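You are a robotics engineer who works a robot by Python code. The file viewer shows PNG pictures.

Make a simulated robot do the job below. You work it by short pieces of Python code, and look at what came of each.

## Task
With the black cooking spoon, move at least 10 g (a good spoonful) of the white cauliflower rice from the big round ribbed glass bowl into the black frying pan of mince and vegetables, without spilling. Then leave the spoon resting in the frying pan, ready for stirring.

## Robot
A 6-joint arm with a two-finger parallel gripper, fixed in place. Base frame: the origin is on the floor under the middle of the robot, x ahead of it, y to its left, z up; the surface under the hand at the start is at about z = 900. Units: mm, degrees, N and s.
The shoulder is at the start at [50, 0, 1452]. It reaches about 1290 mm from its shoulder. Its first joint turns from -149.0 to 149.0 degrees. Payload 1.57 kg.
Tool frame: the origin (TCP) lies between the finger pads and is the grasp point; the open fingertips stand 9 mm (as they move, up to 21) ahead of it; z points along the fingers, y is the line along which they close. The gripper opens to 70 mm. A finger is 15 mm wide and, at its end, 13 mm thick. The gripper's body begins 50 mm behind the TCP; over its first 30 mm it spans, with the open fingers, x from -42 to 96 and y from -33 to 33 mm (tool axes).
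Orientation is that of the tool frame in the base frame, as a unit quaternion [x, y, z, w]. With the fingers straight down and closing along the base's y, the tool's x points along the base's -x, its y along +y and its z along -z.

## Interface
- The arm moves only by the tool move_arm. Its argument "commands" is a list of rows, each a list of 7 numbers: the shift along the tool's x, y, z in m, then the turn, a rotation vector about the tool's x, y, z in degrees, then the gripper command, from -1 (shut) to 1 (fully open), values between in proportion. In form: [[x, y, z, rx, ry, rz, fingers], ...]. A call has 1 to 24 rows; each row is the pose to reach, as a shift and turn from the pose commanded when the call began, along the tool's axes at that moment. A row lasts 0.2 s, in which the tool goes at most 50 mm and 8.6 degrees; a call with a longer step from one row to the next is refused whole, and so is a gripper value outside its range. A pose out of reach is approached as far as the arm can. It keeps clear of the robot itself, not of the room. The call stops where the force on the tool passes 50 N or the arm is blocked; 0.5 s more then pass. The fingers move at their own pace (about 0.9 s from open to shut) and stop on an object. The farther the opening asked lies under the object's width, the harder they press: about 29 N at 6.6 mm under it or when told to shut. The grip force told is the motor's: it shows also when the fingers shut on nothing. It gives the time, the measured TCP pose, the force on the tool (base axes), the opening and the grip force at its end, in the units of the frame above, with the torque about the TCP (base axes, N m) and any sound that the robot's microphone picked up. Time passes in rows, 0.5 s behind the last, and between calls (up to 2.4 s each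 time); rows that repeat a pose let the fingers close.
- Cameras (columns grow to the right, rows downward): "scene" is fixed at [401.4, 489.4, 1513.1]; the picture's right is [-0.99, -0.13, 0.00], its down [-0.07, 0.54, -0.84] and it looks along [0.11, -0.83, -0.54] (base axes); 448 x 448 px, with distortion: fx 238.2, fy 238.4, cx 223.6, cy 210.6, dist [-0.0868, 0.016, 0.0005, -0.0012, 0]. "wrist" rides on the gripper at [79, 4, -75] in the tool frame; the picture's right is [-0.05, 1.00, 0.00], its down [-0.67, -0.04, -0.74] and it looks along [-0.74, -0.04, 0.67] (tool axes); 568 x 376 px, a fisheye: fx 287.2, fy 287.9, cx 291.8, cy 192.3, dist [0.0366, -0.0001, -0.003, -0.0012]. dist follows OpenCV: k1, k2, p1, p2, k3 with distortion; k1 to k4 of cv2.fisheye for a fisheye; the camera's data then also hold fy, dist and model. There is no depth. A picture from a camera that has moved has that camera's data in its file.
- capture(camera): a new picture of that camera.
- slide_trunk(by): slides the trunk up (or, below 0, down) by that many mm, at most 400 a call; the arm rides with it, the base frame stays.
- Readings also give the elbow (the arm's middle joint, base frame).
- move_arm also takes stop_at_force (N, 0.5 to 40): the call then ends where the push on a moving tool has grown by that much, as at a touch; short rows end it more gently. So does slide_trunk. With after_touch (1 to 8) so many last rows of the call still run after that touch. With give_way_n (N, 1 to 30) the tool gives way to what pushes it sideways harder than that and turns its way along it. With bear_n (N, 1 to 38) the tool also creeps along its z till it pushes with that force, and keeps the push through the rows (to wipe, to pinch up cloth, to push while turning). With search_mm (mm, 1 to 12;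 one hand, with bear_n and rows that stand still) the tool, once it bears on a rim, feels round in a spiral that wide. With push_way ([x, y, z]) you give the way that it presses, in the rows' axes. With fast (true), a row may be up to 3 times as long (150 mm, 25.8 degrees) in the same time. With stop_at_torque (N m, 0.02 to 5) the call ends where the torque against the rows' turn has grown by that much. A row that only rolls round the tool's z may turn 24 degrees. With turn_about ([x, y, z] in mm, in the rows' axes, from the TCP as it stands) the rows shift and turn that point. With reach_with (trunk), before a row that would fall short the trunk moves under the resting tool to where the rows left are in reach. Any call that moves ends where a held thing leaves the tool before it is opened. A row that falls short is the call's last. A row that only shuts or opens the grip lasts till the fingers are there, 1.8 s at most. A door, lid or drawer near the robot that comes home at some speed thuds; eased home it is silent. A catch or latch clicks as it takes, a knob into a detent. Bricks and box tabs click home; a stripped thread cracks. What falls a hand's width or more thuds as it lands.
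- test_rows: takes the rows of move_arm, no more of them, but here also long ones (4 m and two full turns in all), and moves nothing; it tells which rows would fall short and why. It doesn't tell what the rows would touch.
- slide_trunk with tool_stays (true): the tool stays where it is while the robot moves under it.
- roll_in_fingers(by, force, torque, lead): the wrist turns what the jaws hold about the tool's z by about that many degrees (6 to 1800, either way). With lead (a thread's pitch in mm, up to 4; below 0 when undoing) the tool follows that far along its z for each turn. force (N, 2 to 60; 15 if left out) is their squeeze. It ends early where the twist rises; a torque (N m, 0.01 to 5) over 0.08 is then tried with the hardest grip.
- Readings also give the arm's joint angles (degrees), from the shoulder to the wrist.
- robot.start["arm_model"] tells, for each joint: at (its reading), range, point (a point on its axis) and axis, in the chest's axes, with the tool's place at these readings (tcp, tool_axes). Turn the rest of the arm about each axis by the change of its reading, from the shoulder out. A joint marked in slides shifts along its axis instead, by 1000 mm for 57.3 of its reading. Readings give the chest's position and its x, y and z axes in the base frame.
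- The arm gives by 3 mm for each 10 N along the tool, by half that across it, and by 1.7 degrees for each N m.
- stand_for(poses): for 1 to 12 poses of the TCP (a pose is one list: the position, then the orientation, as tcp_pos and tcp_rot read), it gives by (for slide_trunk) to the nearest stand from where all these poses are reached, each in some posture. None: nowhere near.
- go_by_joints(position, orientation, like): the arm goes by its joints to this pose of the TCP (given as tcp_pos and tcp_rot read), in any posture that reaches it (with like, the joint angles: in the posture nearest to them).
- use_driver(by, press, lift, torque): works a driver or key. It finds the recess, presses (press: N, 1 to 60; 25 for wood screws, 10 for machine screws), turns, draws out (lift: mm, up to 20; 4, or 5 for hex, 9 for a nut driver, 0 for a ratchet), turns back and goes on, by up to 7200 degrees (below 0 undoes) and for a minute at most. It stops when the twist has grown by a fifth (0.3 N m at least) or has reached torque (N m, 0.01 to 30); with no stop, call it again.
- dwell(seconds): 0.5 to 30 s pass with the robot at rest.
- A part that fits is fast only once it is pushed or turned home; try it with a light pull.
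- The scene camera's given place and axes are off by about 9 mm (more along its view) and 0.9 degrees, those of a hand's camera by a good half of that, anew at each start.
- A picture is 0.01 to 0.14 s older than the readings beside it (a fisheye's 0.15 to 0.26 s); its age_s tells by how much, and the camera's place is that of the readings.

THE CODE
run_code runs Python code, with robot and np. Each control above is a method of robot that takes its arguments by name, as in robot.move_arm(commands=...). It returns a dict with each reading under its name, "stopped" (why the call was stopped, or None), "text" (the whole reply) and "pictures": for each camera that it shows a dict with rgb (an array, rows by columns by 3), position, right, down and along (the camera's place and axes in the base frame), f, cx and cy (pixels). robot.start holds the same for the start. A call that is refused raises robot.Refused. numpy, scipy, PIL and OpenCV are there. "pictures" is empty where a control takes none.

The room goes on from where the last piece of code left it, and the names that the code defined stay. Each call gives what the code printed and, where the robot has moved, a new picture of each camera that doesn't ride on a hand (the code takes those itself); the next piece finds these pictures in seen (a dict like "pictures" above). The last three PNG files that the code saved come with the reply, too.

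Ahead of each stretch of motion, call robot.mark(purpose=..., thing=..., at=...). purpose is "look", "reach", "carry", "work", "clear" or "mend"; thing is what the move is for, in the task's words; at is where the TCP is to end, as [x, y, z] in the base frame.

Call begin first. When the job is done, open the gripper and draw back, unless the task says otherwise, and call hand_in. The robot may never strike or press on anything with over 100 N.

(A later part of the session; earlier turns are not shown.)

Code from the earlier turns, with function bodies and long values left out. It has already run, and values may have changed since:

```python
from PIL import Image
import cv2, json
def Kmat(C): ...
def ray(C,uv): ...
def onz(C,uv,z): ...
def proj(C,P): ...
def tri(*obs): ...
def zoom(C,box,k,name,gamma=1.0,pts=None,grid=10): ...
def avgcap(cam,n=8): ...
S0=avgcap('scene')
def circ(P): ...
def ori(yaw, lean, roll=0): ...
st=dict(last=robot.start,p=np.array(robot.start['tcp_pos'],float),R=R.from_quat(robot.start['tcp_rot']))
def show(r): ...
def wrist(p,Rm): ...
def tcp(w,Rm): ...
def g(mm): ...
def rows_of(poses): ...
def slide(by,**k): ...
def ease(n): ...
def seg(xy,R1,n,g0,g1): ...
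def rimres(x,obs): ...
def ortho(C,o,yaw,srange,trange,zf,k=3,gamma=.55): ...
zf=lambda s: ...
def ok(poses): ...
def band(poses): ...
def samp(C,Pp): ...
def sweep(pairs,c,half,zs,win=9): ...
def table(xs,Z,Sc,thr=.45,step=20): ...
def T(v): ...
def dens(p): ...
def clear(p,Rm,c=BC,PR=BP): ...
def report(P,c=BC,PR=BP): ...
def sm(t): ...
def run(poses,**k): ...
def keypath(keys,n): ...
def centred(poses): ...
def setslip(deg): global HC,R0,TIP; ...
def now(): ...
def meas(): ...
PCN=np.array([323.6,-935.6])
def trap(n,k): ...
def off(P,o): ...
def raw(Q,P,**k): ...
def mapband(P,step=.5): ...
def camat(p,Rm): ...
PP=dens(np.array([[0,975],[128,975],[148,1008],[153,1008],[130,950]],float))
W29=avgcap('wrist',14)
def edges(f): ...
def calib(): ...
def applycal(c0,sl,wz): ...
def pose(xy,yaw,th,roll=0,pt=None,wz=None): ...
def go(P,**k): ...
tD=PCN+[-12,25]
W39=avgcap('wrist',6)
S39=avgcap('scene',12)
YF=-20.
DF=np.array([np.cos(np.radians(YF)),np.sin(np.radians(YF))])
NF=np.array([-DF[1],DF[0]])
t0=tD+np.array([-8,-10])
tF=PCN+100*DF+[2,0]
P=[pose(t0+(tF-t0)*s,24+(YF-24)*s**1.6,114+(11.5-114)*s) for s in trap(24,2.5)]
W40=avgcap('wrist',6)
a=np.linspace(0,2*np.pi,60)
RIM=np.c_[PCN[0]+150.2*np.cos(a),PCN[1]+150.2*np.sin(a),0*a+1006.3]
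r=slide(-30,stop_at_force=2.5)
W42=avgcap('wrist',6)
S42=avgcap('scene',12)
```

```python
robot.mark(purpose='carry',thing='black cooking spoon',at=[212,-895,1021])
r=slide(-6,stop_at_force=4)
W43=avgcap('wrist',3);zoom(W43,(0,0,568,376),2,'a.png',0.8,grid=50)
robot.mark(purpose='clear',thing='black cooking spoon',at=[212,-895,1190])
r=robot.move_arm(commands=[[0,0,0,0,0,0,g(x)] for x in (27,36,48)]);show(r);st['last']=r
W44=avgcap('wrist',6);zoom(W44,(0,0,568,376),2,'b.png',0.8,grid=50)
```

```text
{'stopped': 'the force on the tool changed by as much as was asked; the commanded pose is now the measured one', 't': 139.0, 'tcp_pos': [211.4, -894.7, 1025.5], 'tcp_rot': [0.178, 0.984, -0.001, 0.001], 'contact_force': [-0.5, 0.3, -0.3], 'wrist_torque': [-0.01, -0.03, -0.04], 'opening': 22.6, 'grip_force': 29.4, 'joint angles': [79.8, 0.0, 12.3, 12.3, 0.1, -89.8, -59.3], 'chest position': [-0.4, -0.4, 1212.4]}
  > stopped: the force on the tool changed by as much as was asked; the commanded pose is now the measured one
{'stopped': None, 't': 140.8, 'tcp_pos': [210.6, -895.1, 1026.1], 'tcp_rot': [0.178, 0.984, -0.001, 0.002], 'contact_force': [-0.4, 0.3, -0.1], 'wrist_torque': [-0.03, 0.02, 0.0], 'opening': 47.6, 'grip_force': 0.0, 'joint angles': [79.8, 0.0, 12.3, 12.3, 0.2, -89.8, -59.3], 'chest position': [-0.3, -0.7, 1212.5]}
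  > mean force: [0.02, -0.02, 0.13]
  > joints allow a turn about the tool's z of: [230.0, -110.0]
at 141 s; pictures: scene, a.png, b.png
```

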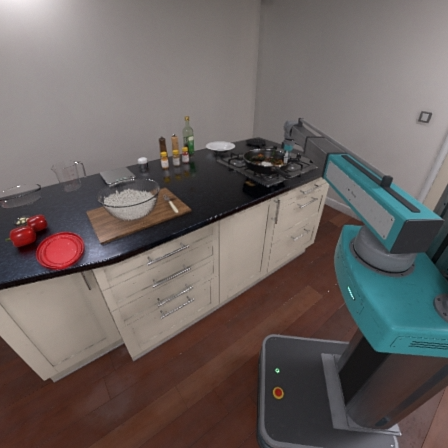

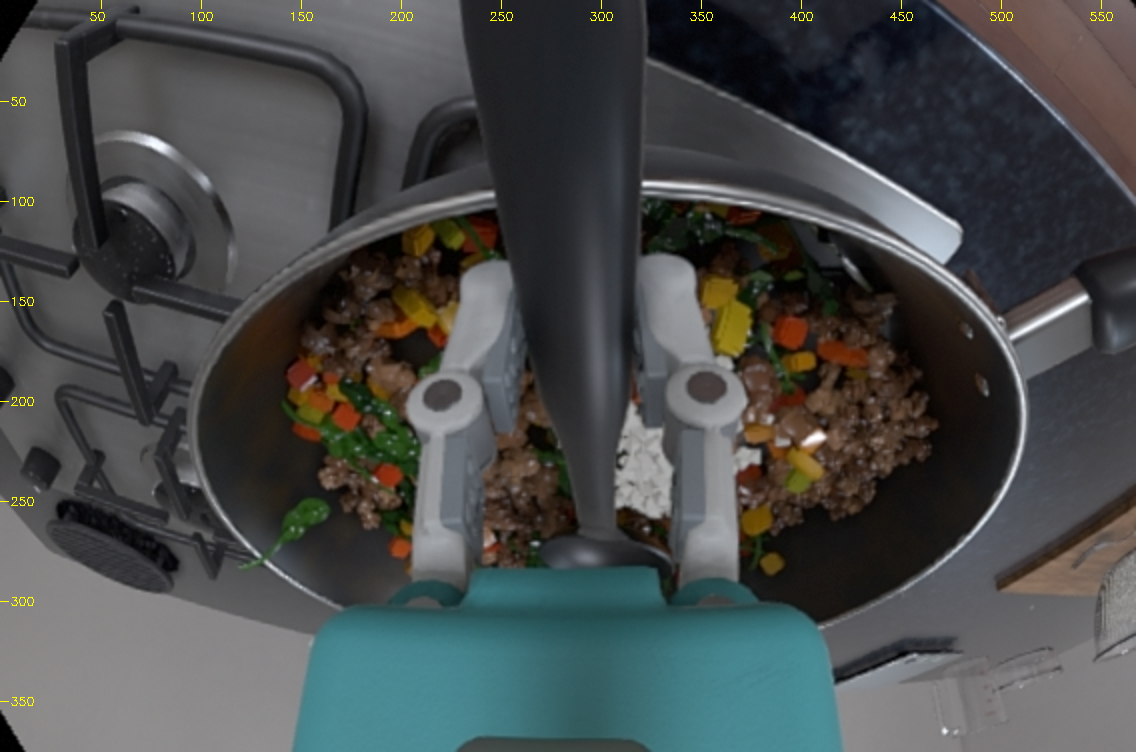

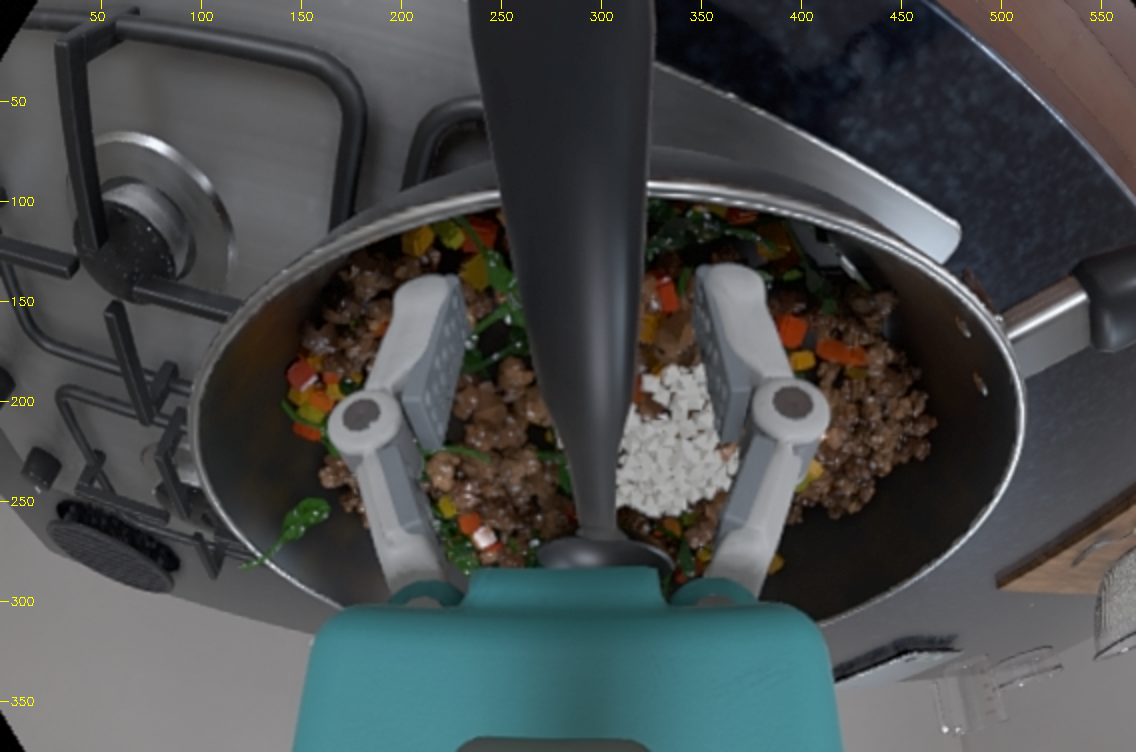

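```python
robot.mark(purpose='clear',thing='black cooking spoon',at=[211,-895,1186])
r=slide(160)
W45=avgcap('wrist',10);zoom(W45,(0,0,568,376),2,'a.png',0.7,grid=50)
c=proj(W45,[[335,-915,970]])[0].astype(int);zoom(W45,(c[0]-70,c[1]-60,c[0]+70,c[1]+75),7,'b.png',0.9,grid=10)
S45=avgcap('scene',16)
A=np.vstack([S0['rgb'][110:280,0:350],S45['rgb'][110:280,0:350]])
Image.fromarray((255*(A/255.)**.7).astype(np.uint8)).resize((1400,1360),Image.BICUBIC).save('c.png')
def white(C):
    xs=np.arange(-90,90,.5);X,Y=np.meshgrid(335+xs,-910+xs);q=proj(C,np.stack([X,Y,0*X+970],-1).reshape(-1,3)).reshape(X.shape+(2,)).astype(np.float32)
    im=cv2.remap(C['rgb'],q[...,0],q[...,1],cv2.INTER_LINEAR).astype(int)
    m=(im.min(2)>105)&(im.max(2)-im.min(2)<25)&(np.hypot(X-335,Y+910)<65);return m.sum()/4
print('white mm2',white(W29),white(W45))
```

```text
{'stopped': None, 't': 143.0, 'tcp_pos': [211.5, -894.3, 1187.0], 'tcp_rot': [0.178, 0.984, -0.001, 0.002], 'contact_force': [1.1, 0.0, 0.6], 'wrist_torque': [0.0, -0.01, 0.02], 'opening': 47.6, 'grip_force': 0.1, 'joint angles': [79.8, 0.0, 12.3, 12.3, 0.2, -89.8, -59.3], 'chest position': [-0.1, -1.0, 1372.7]}
white mm2 3232.5 3885.25
at 144 s; pictures: scene, a.png, b.png, c.png
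```

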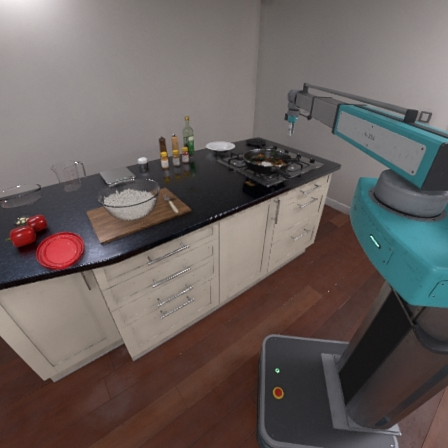

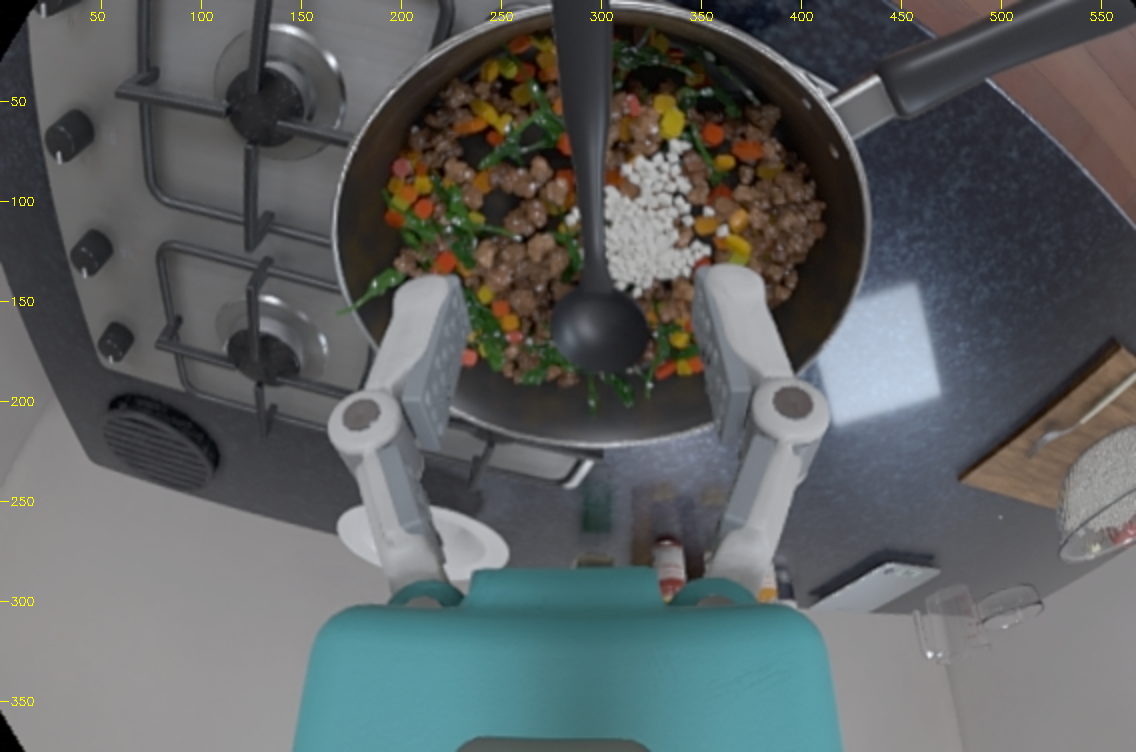

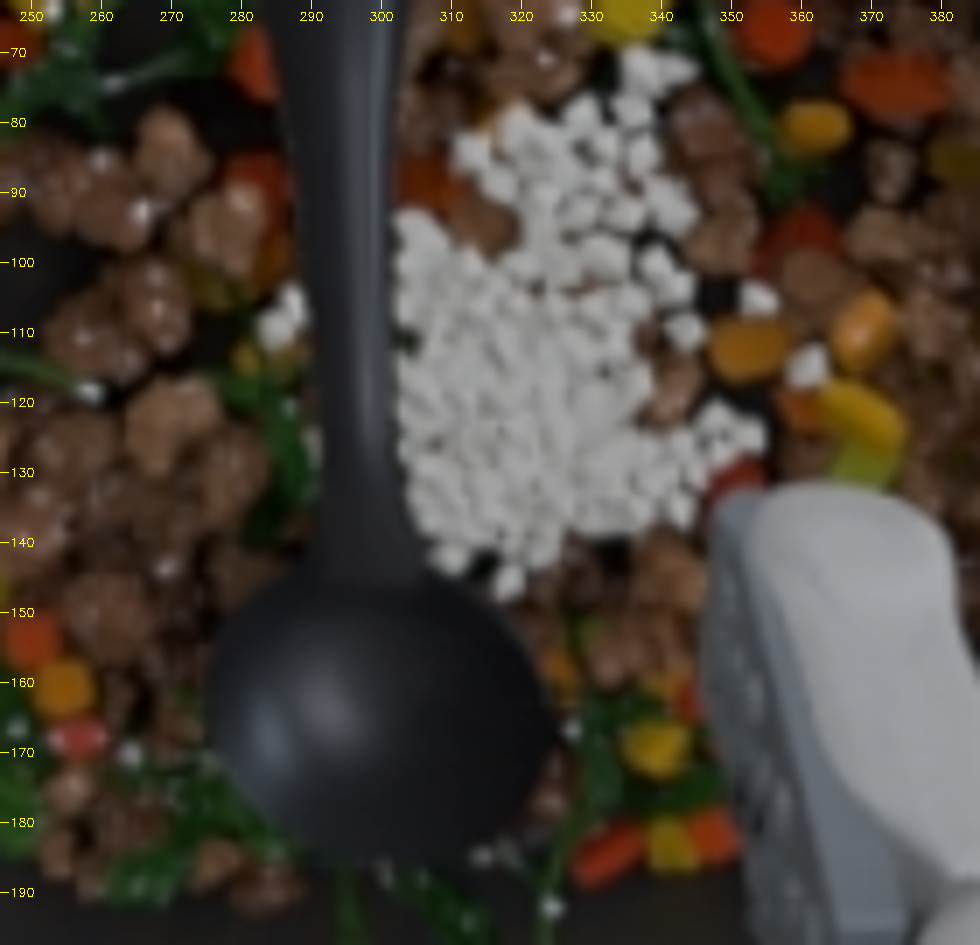

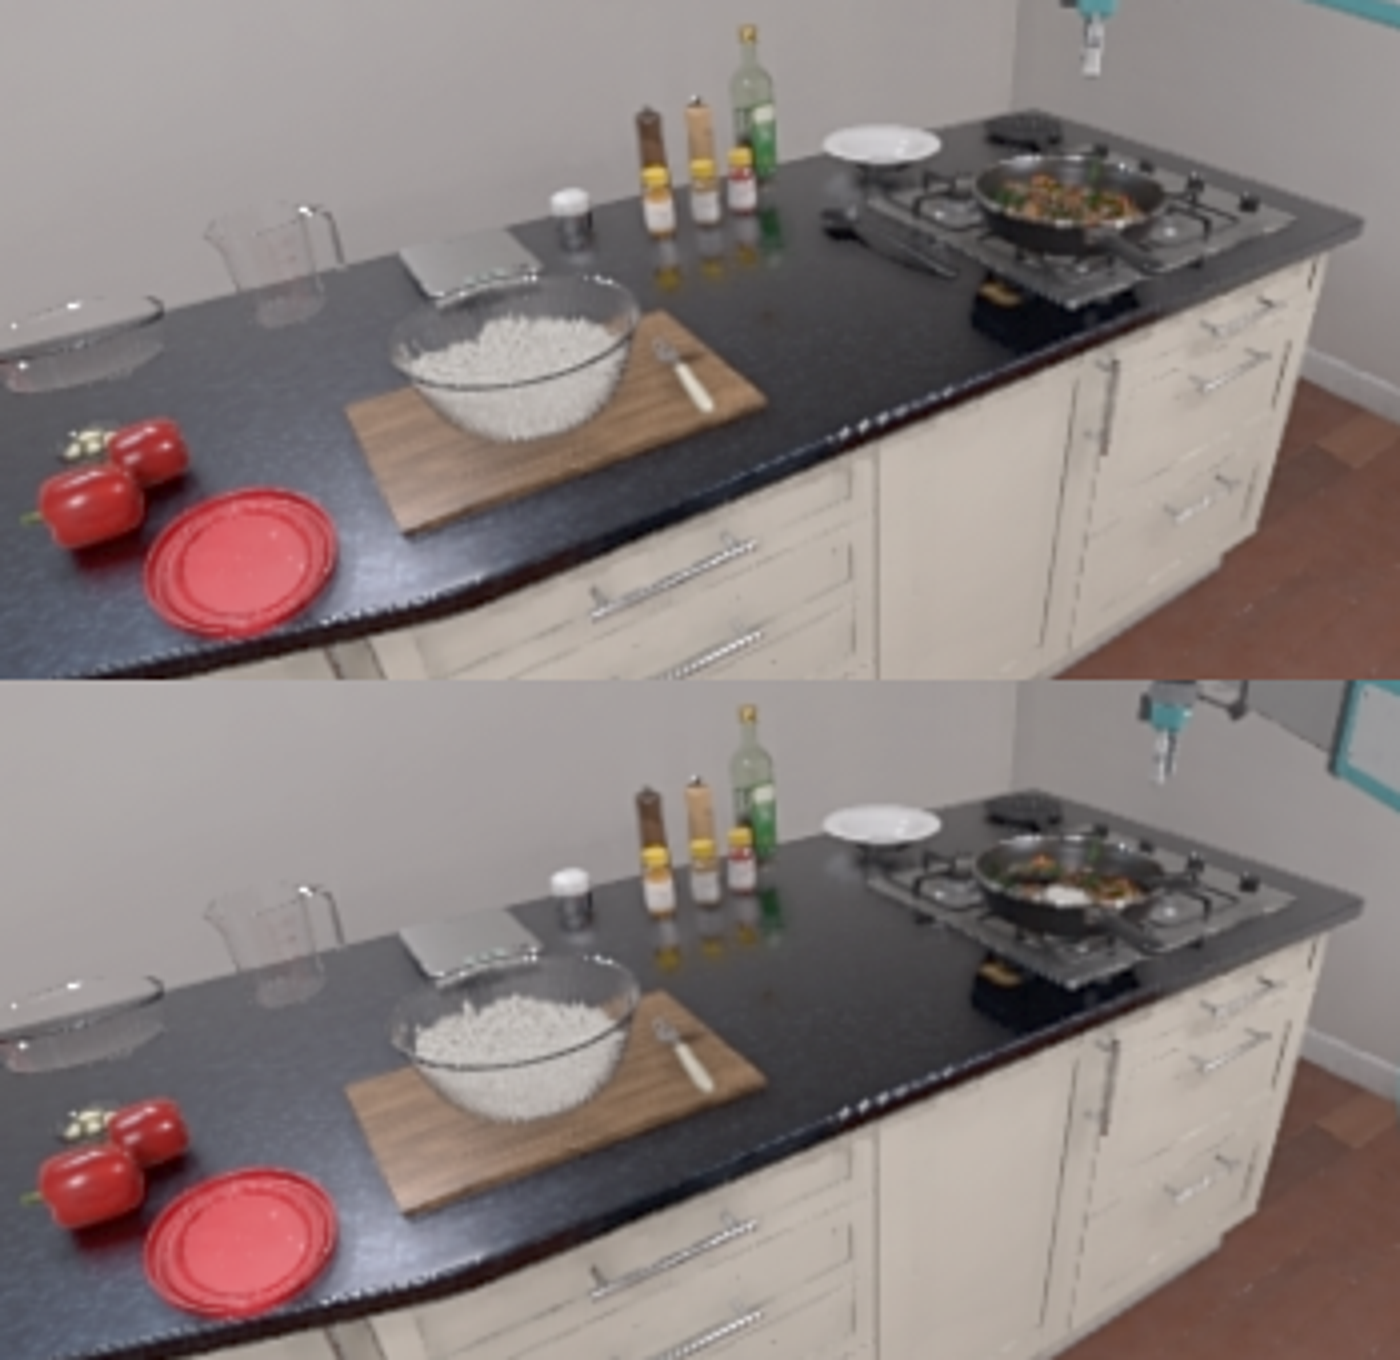

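Request:
hand_in()

```text
Handed in.
```

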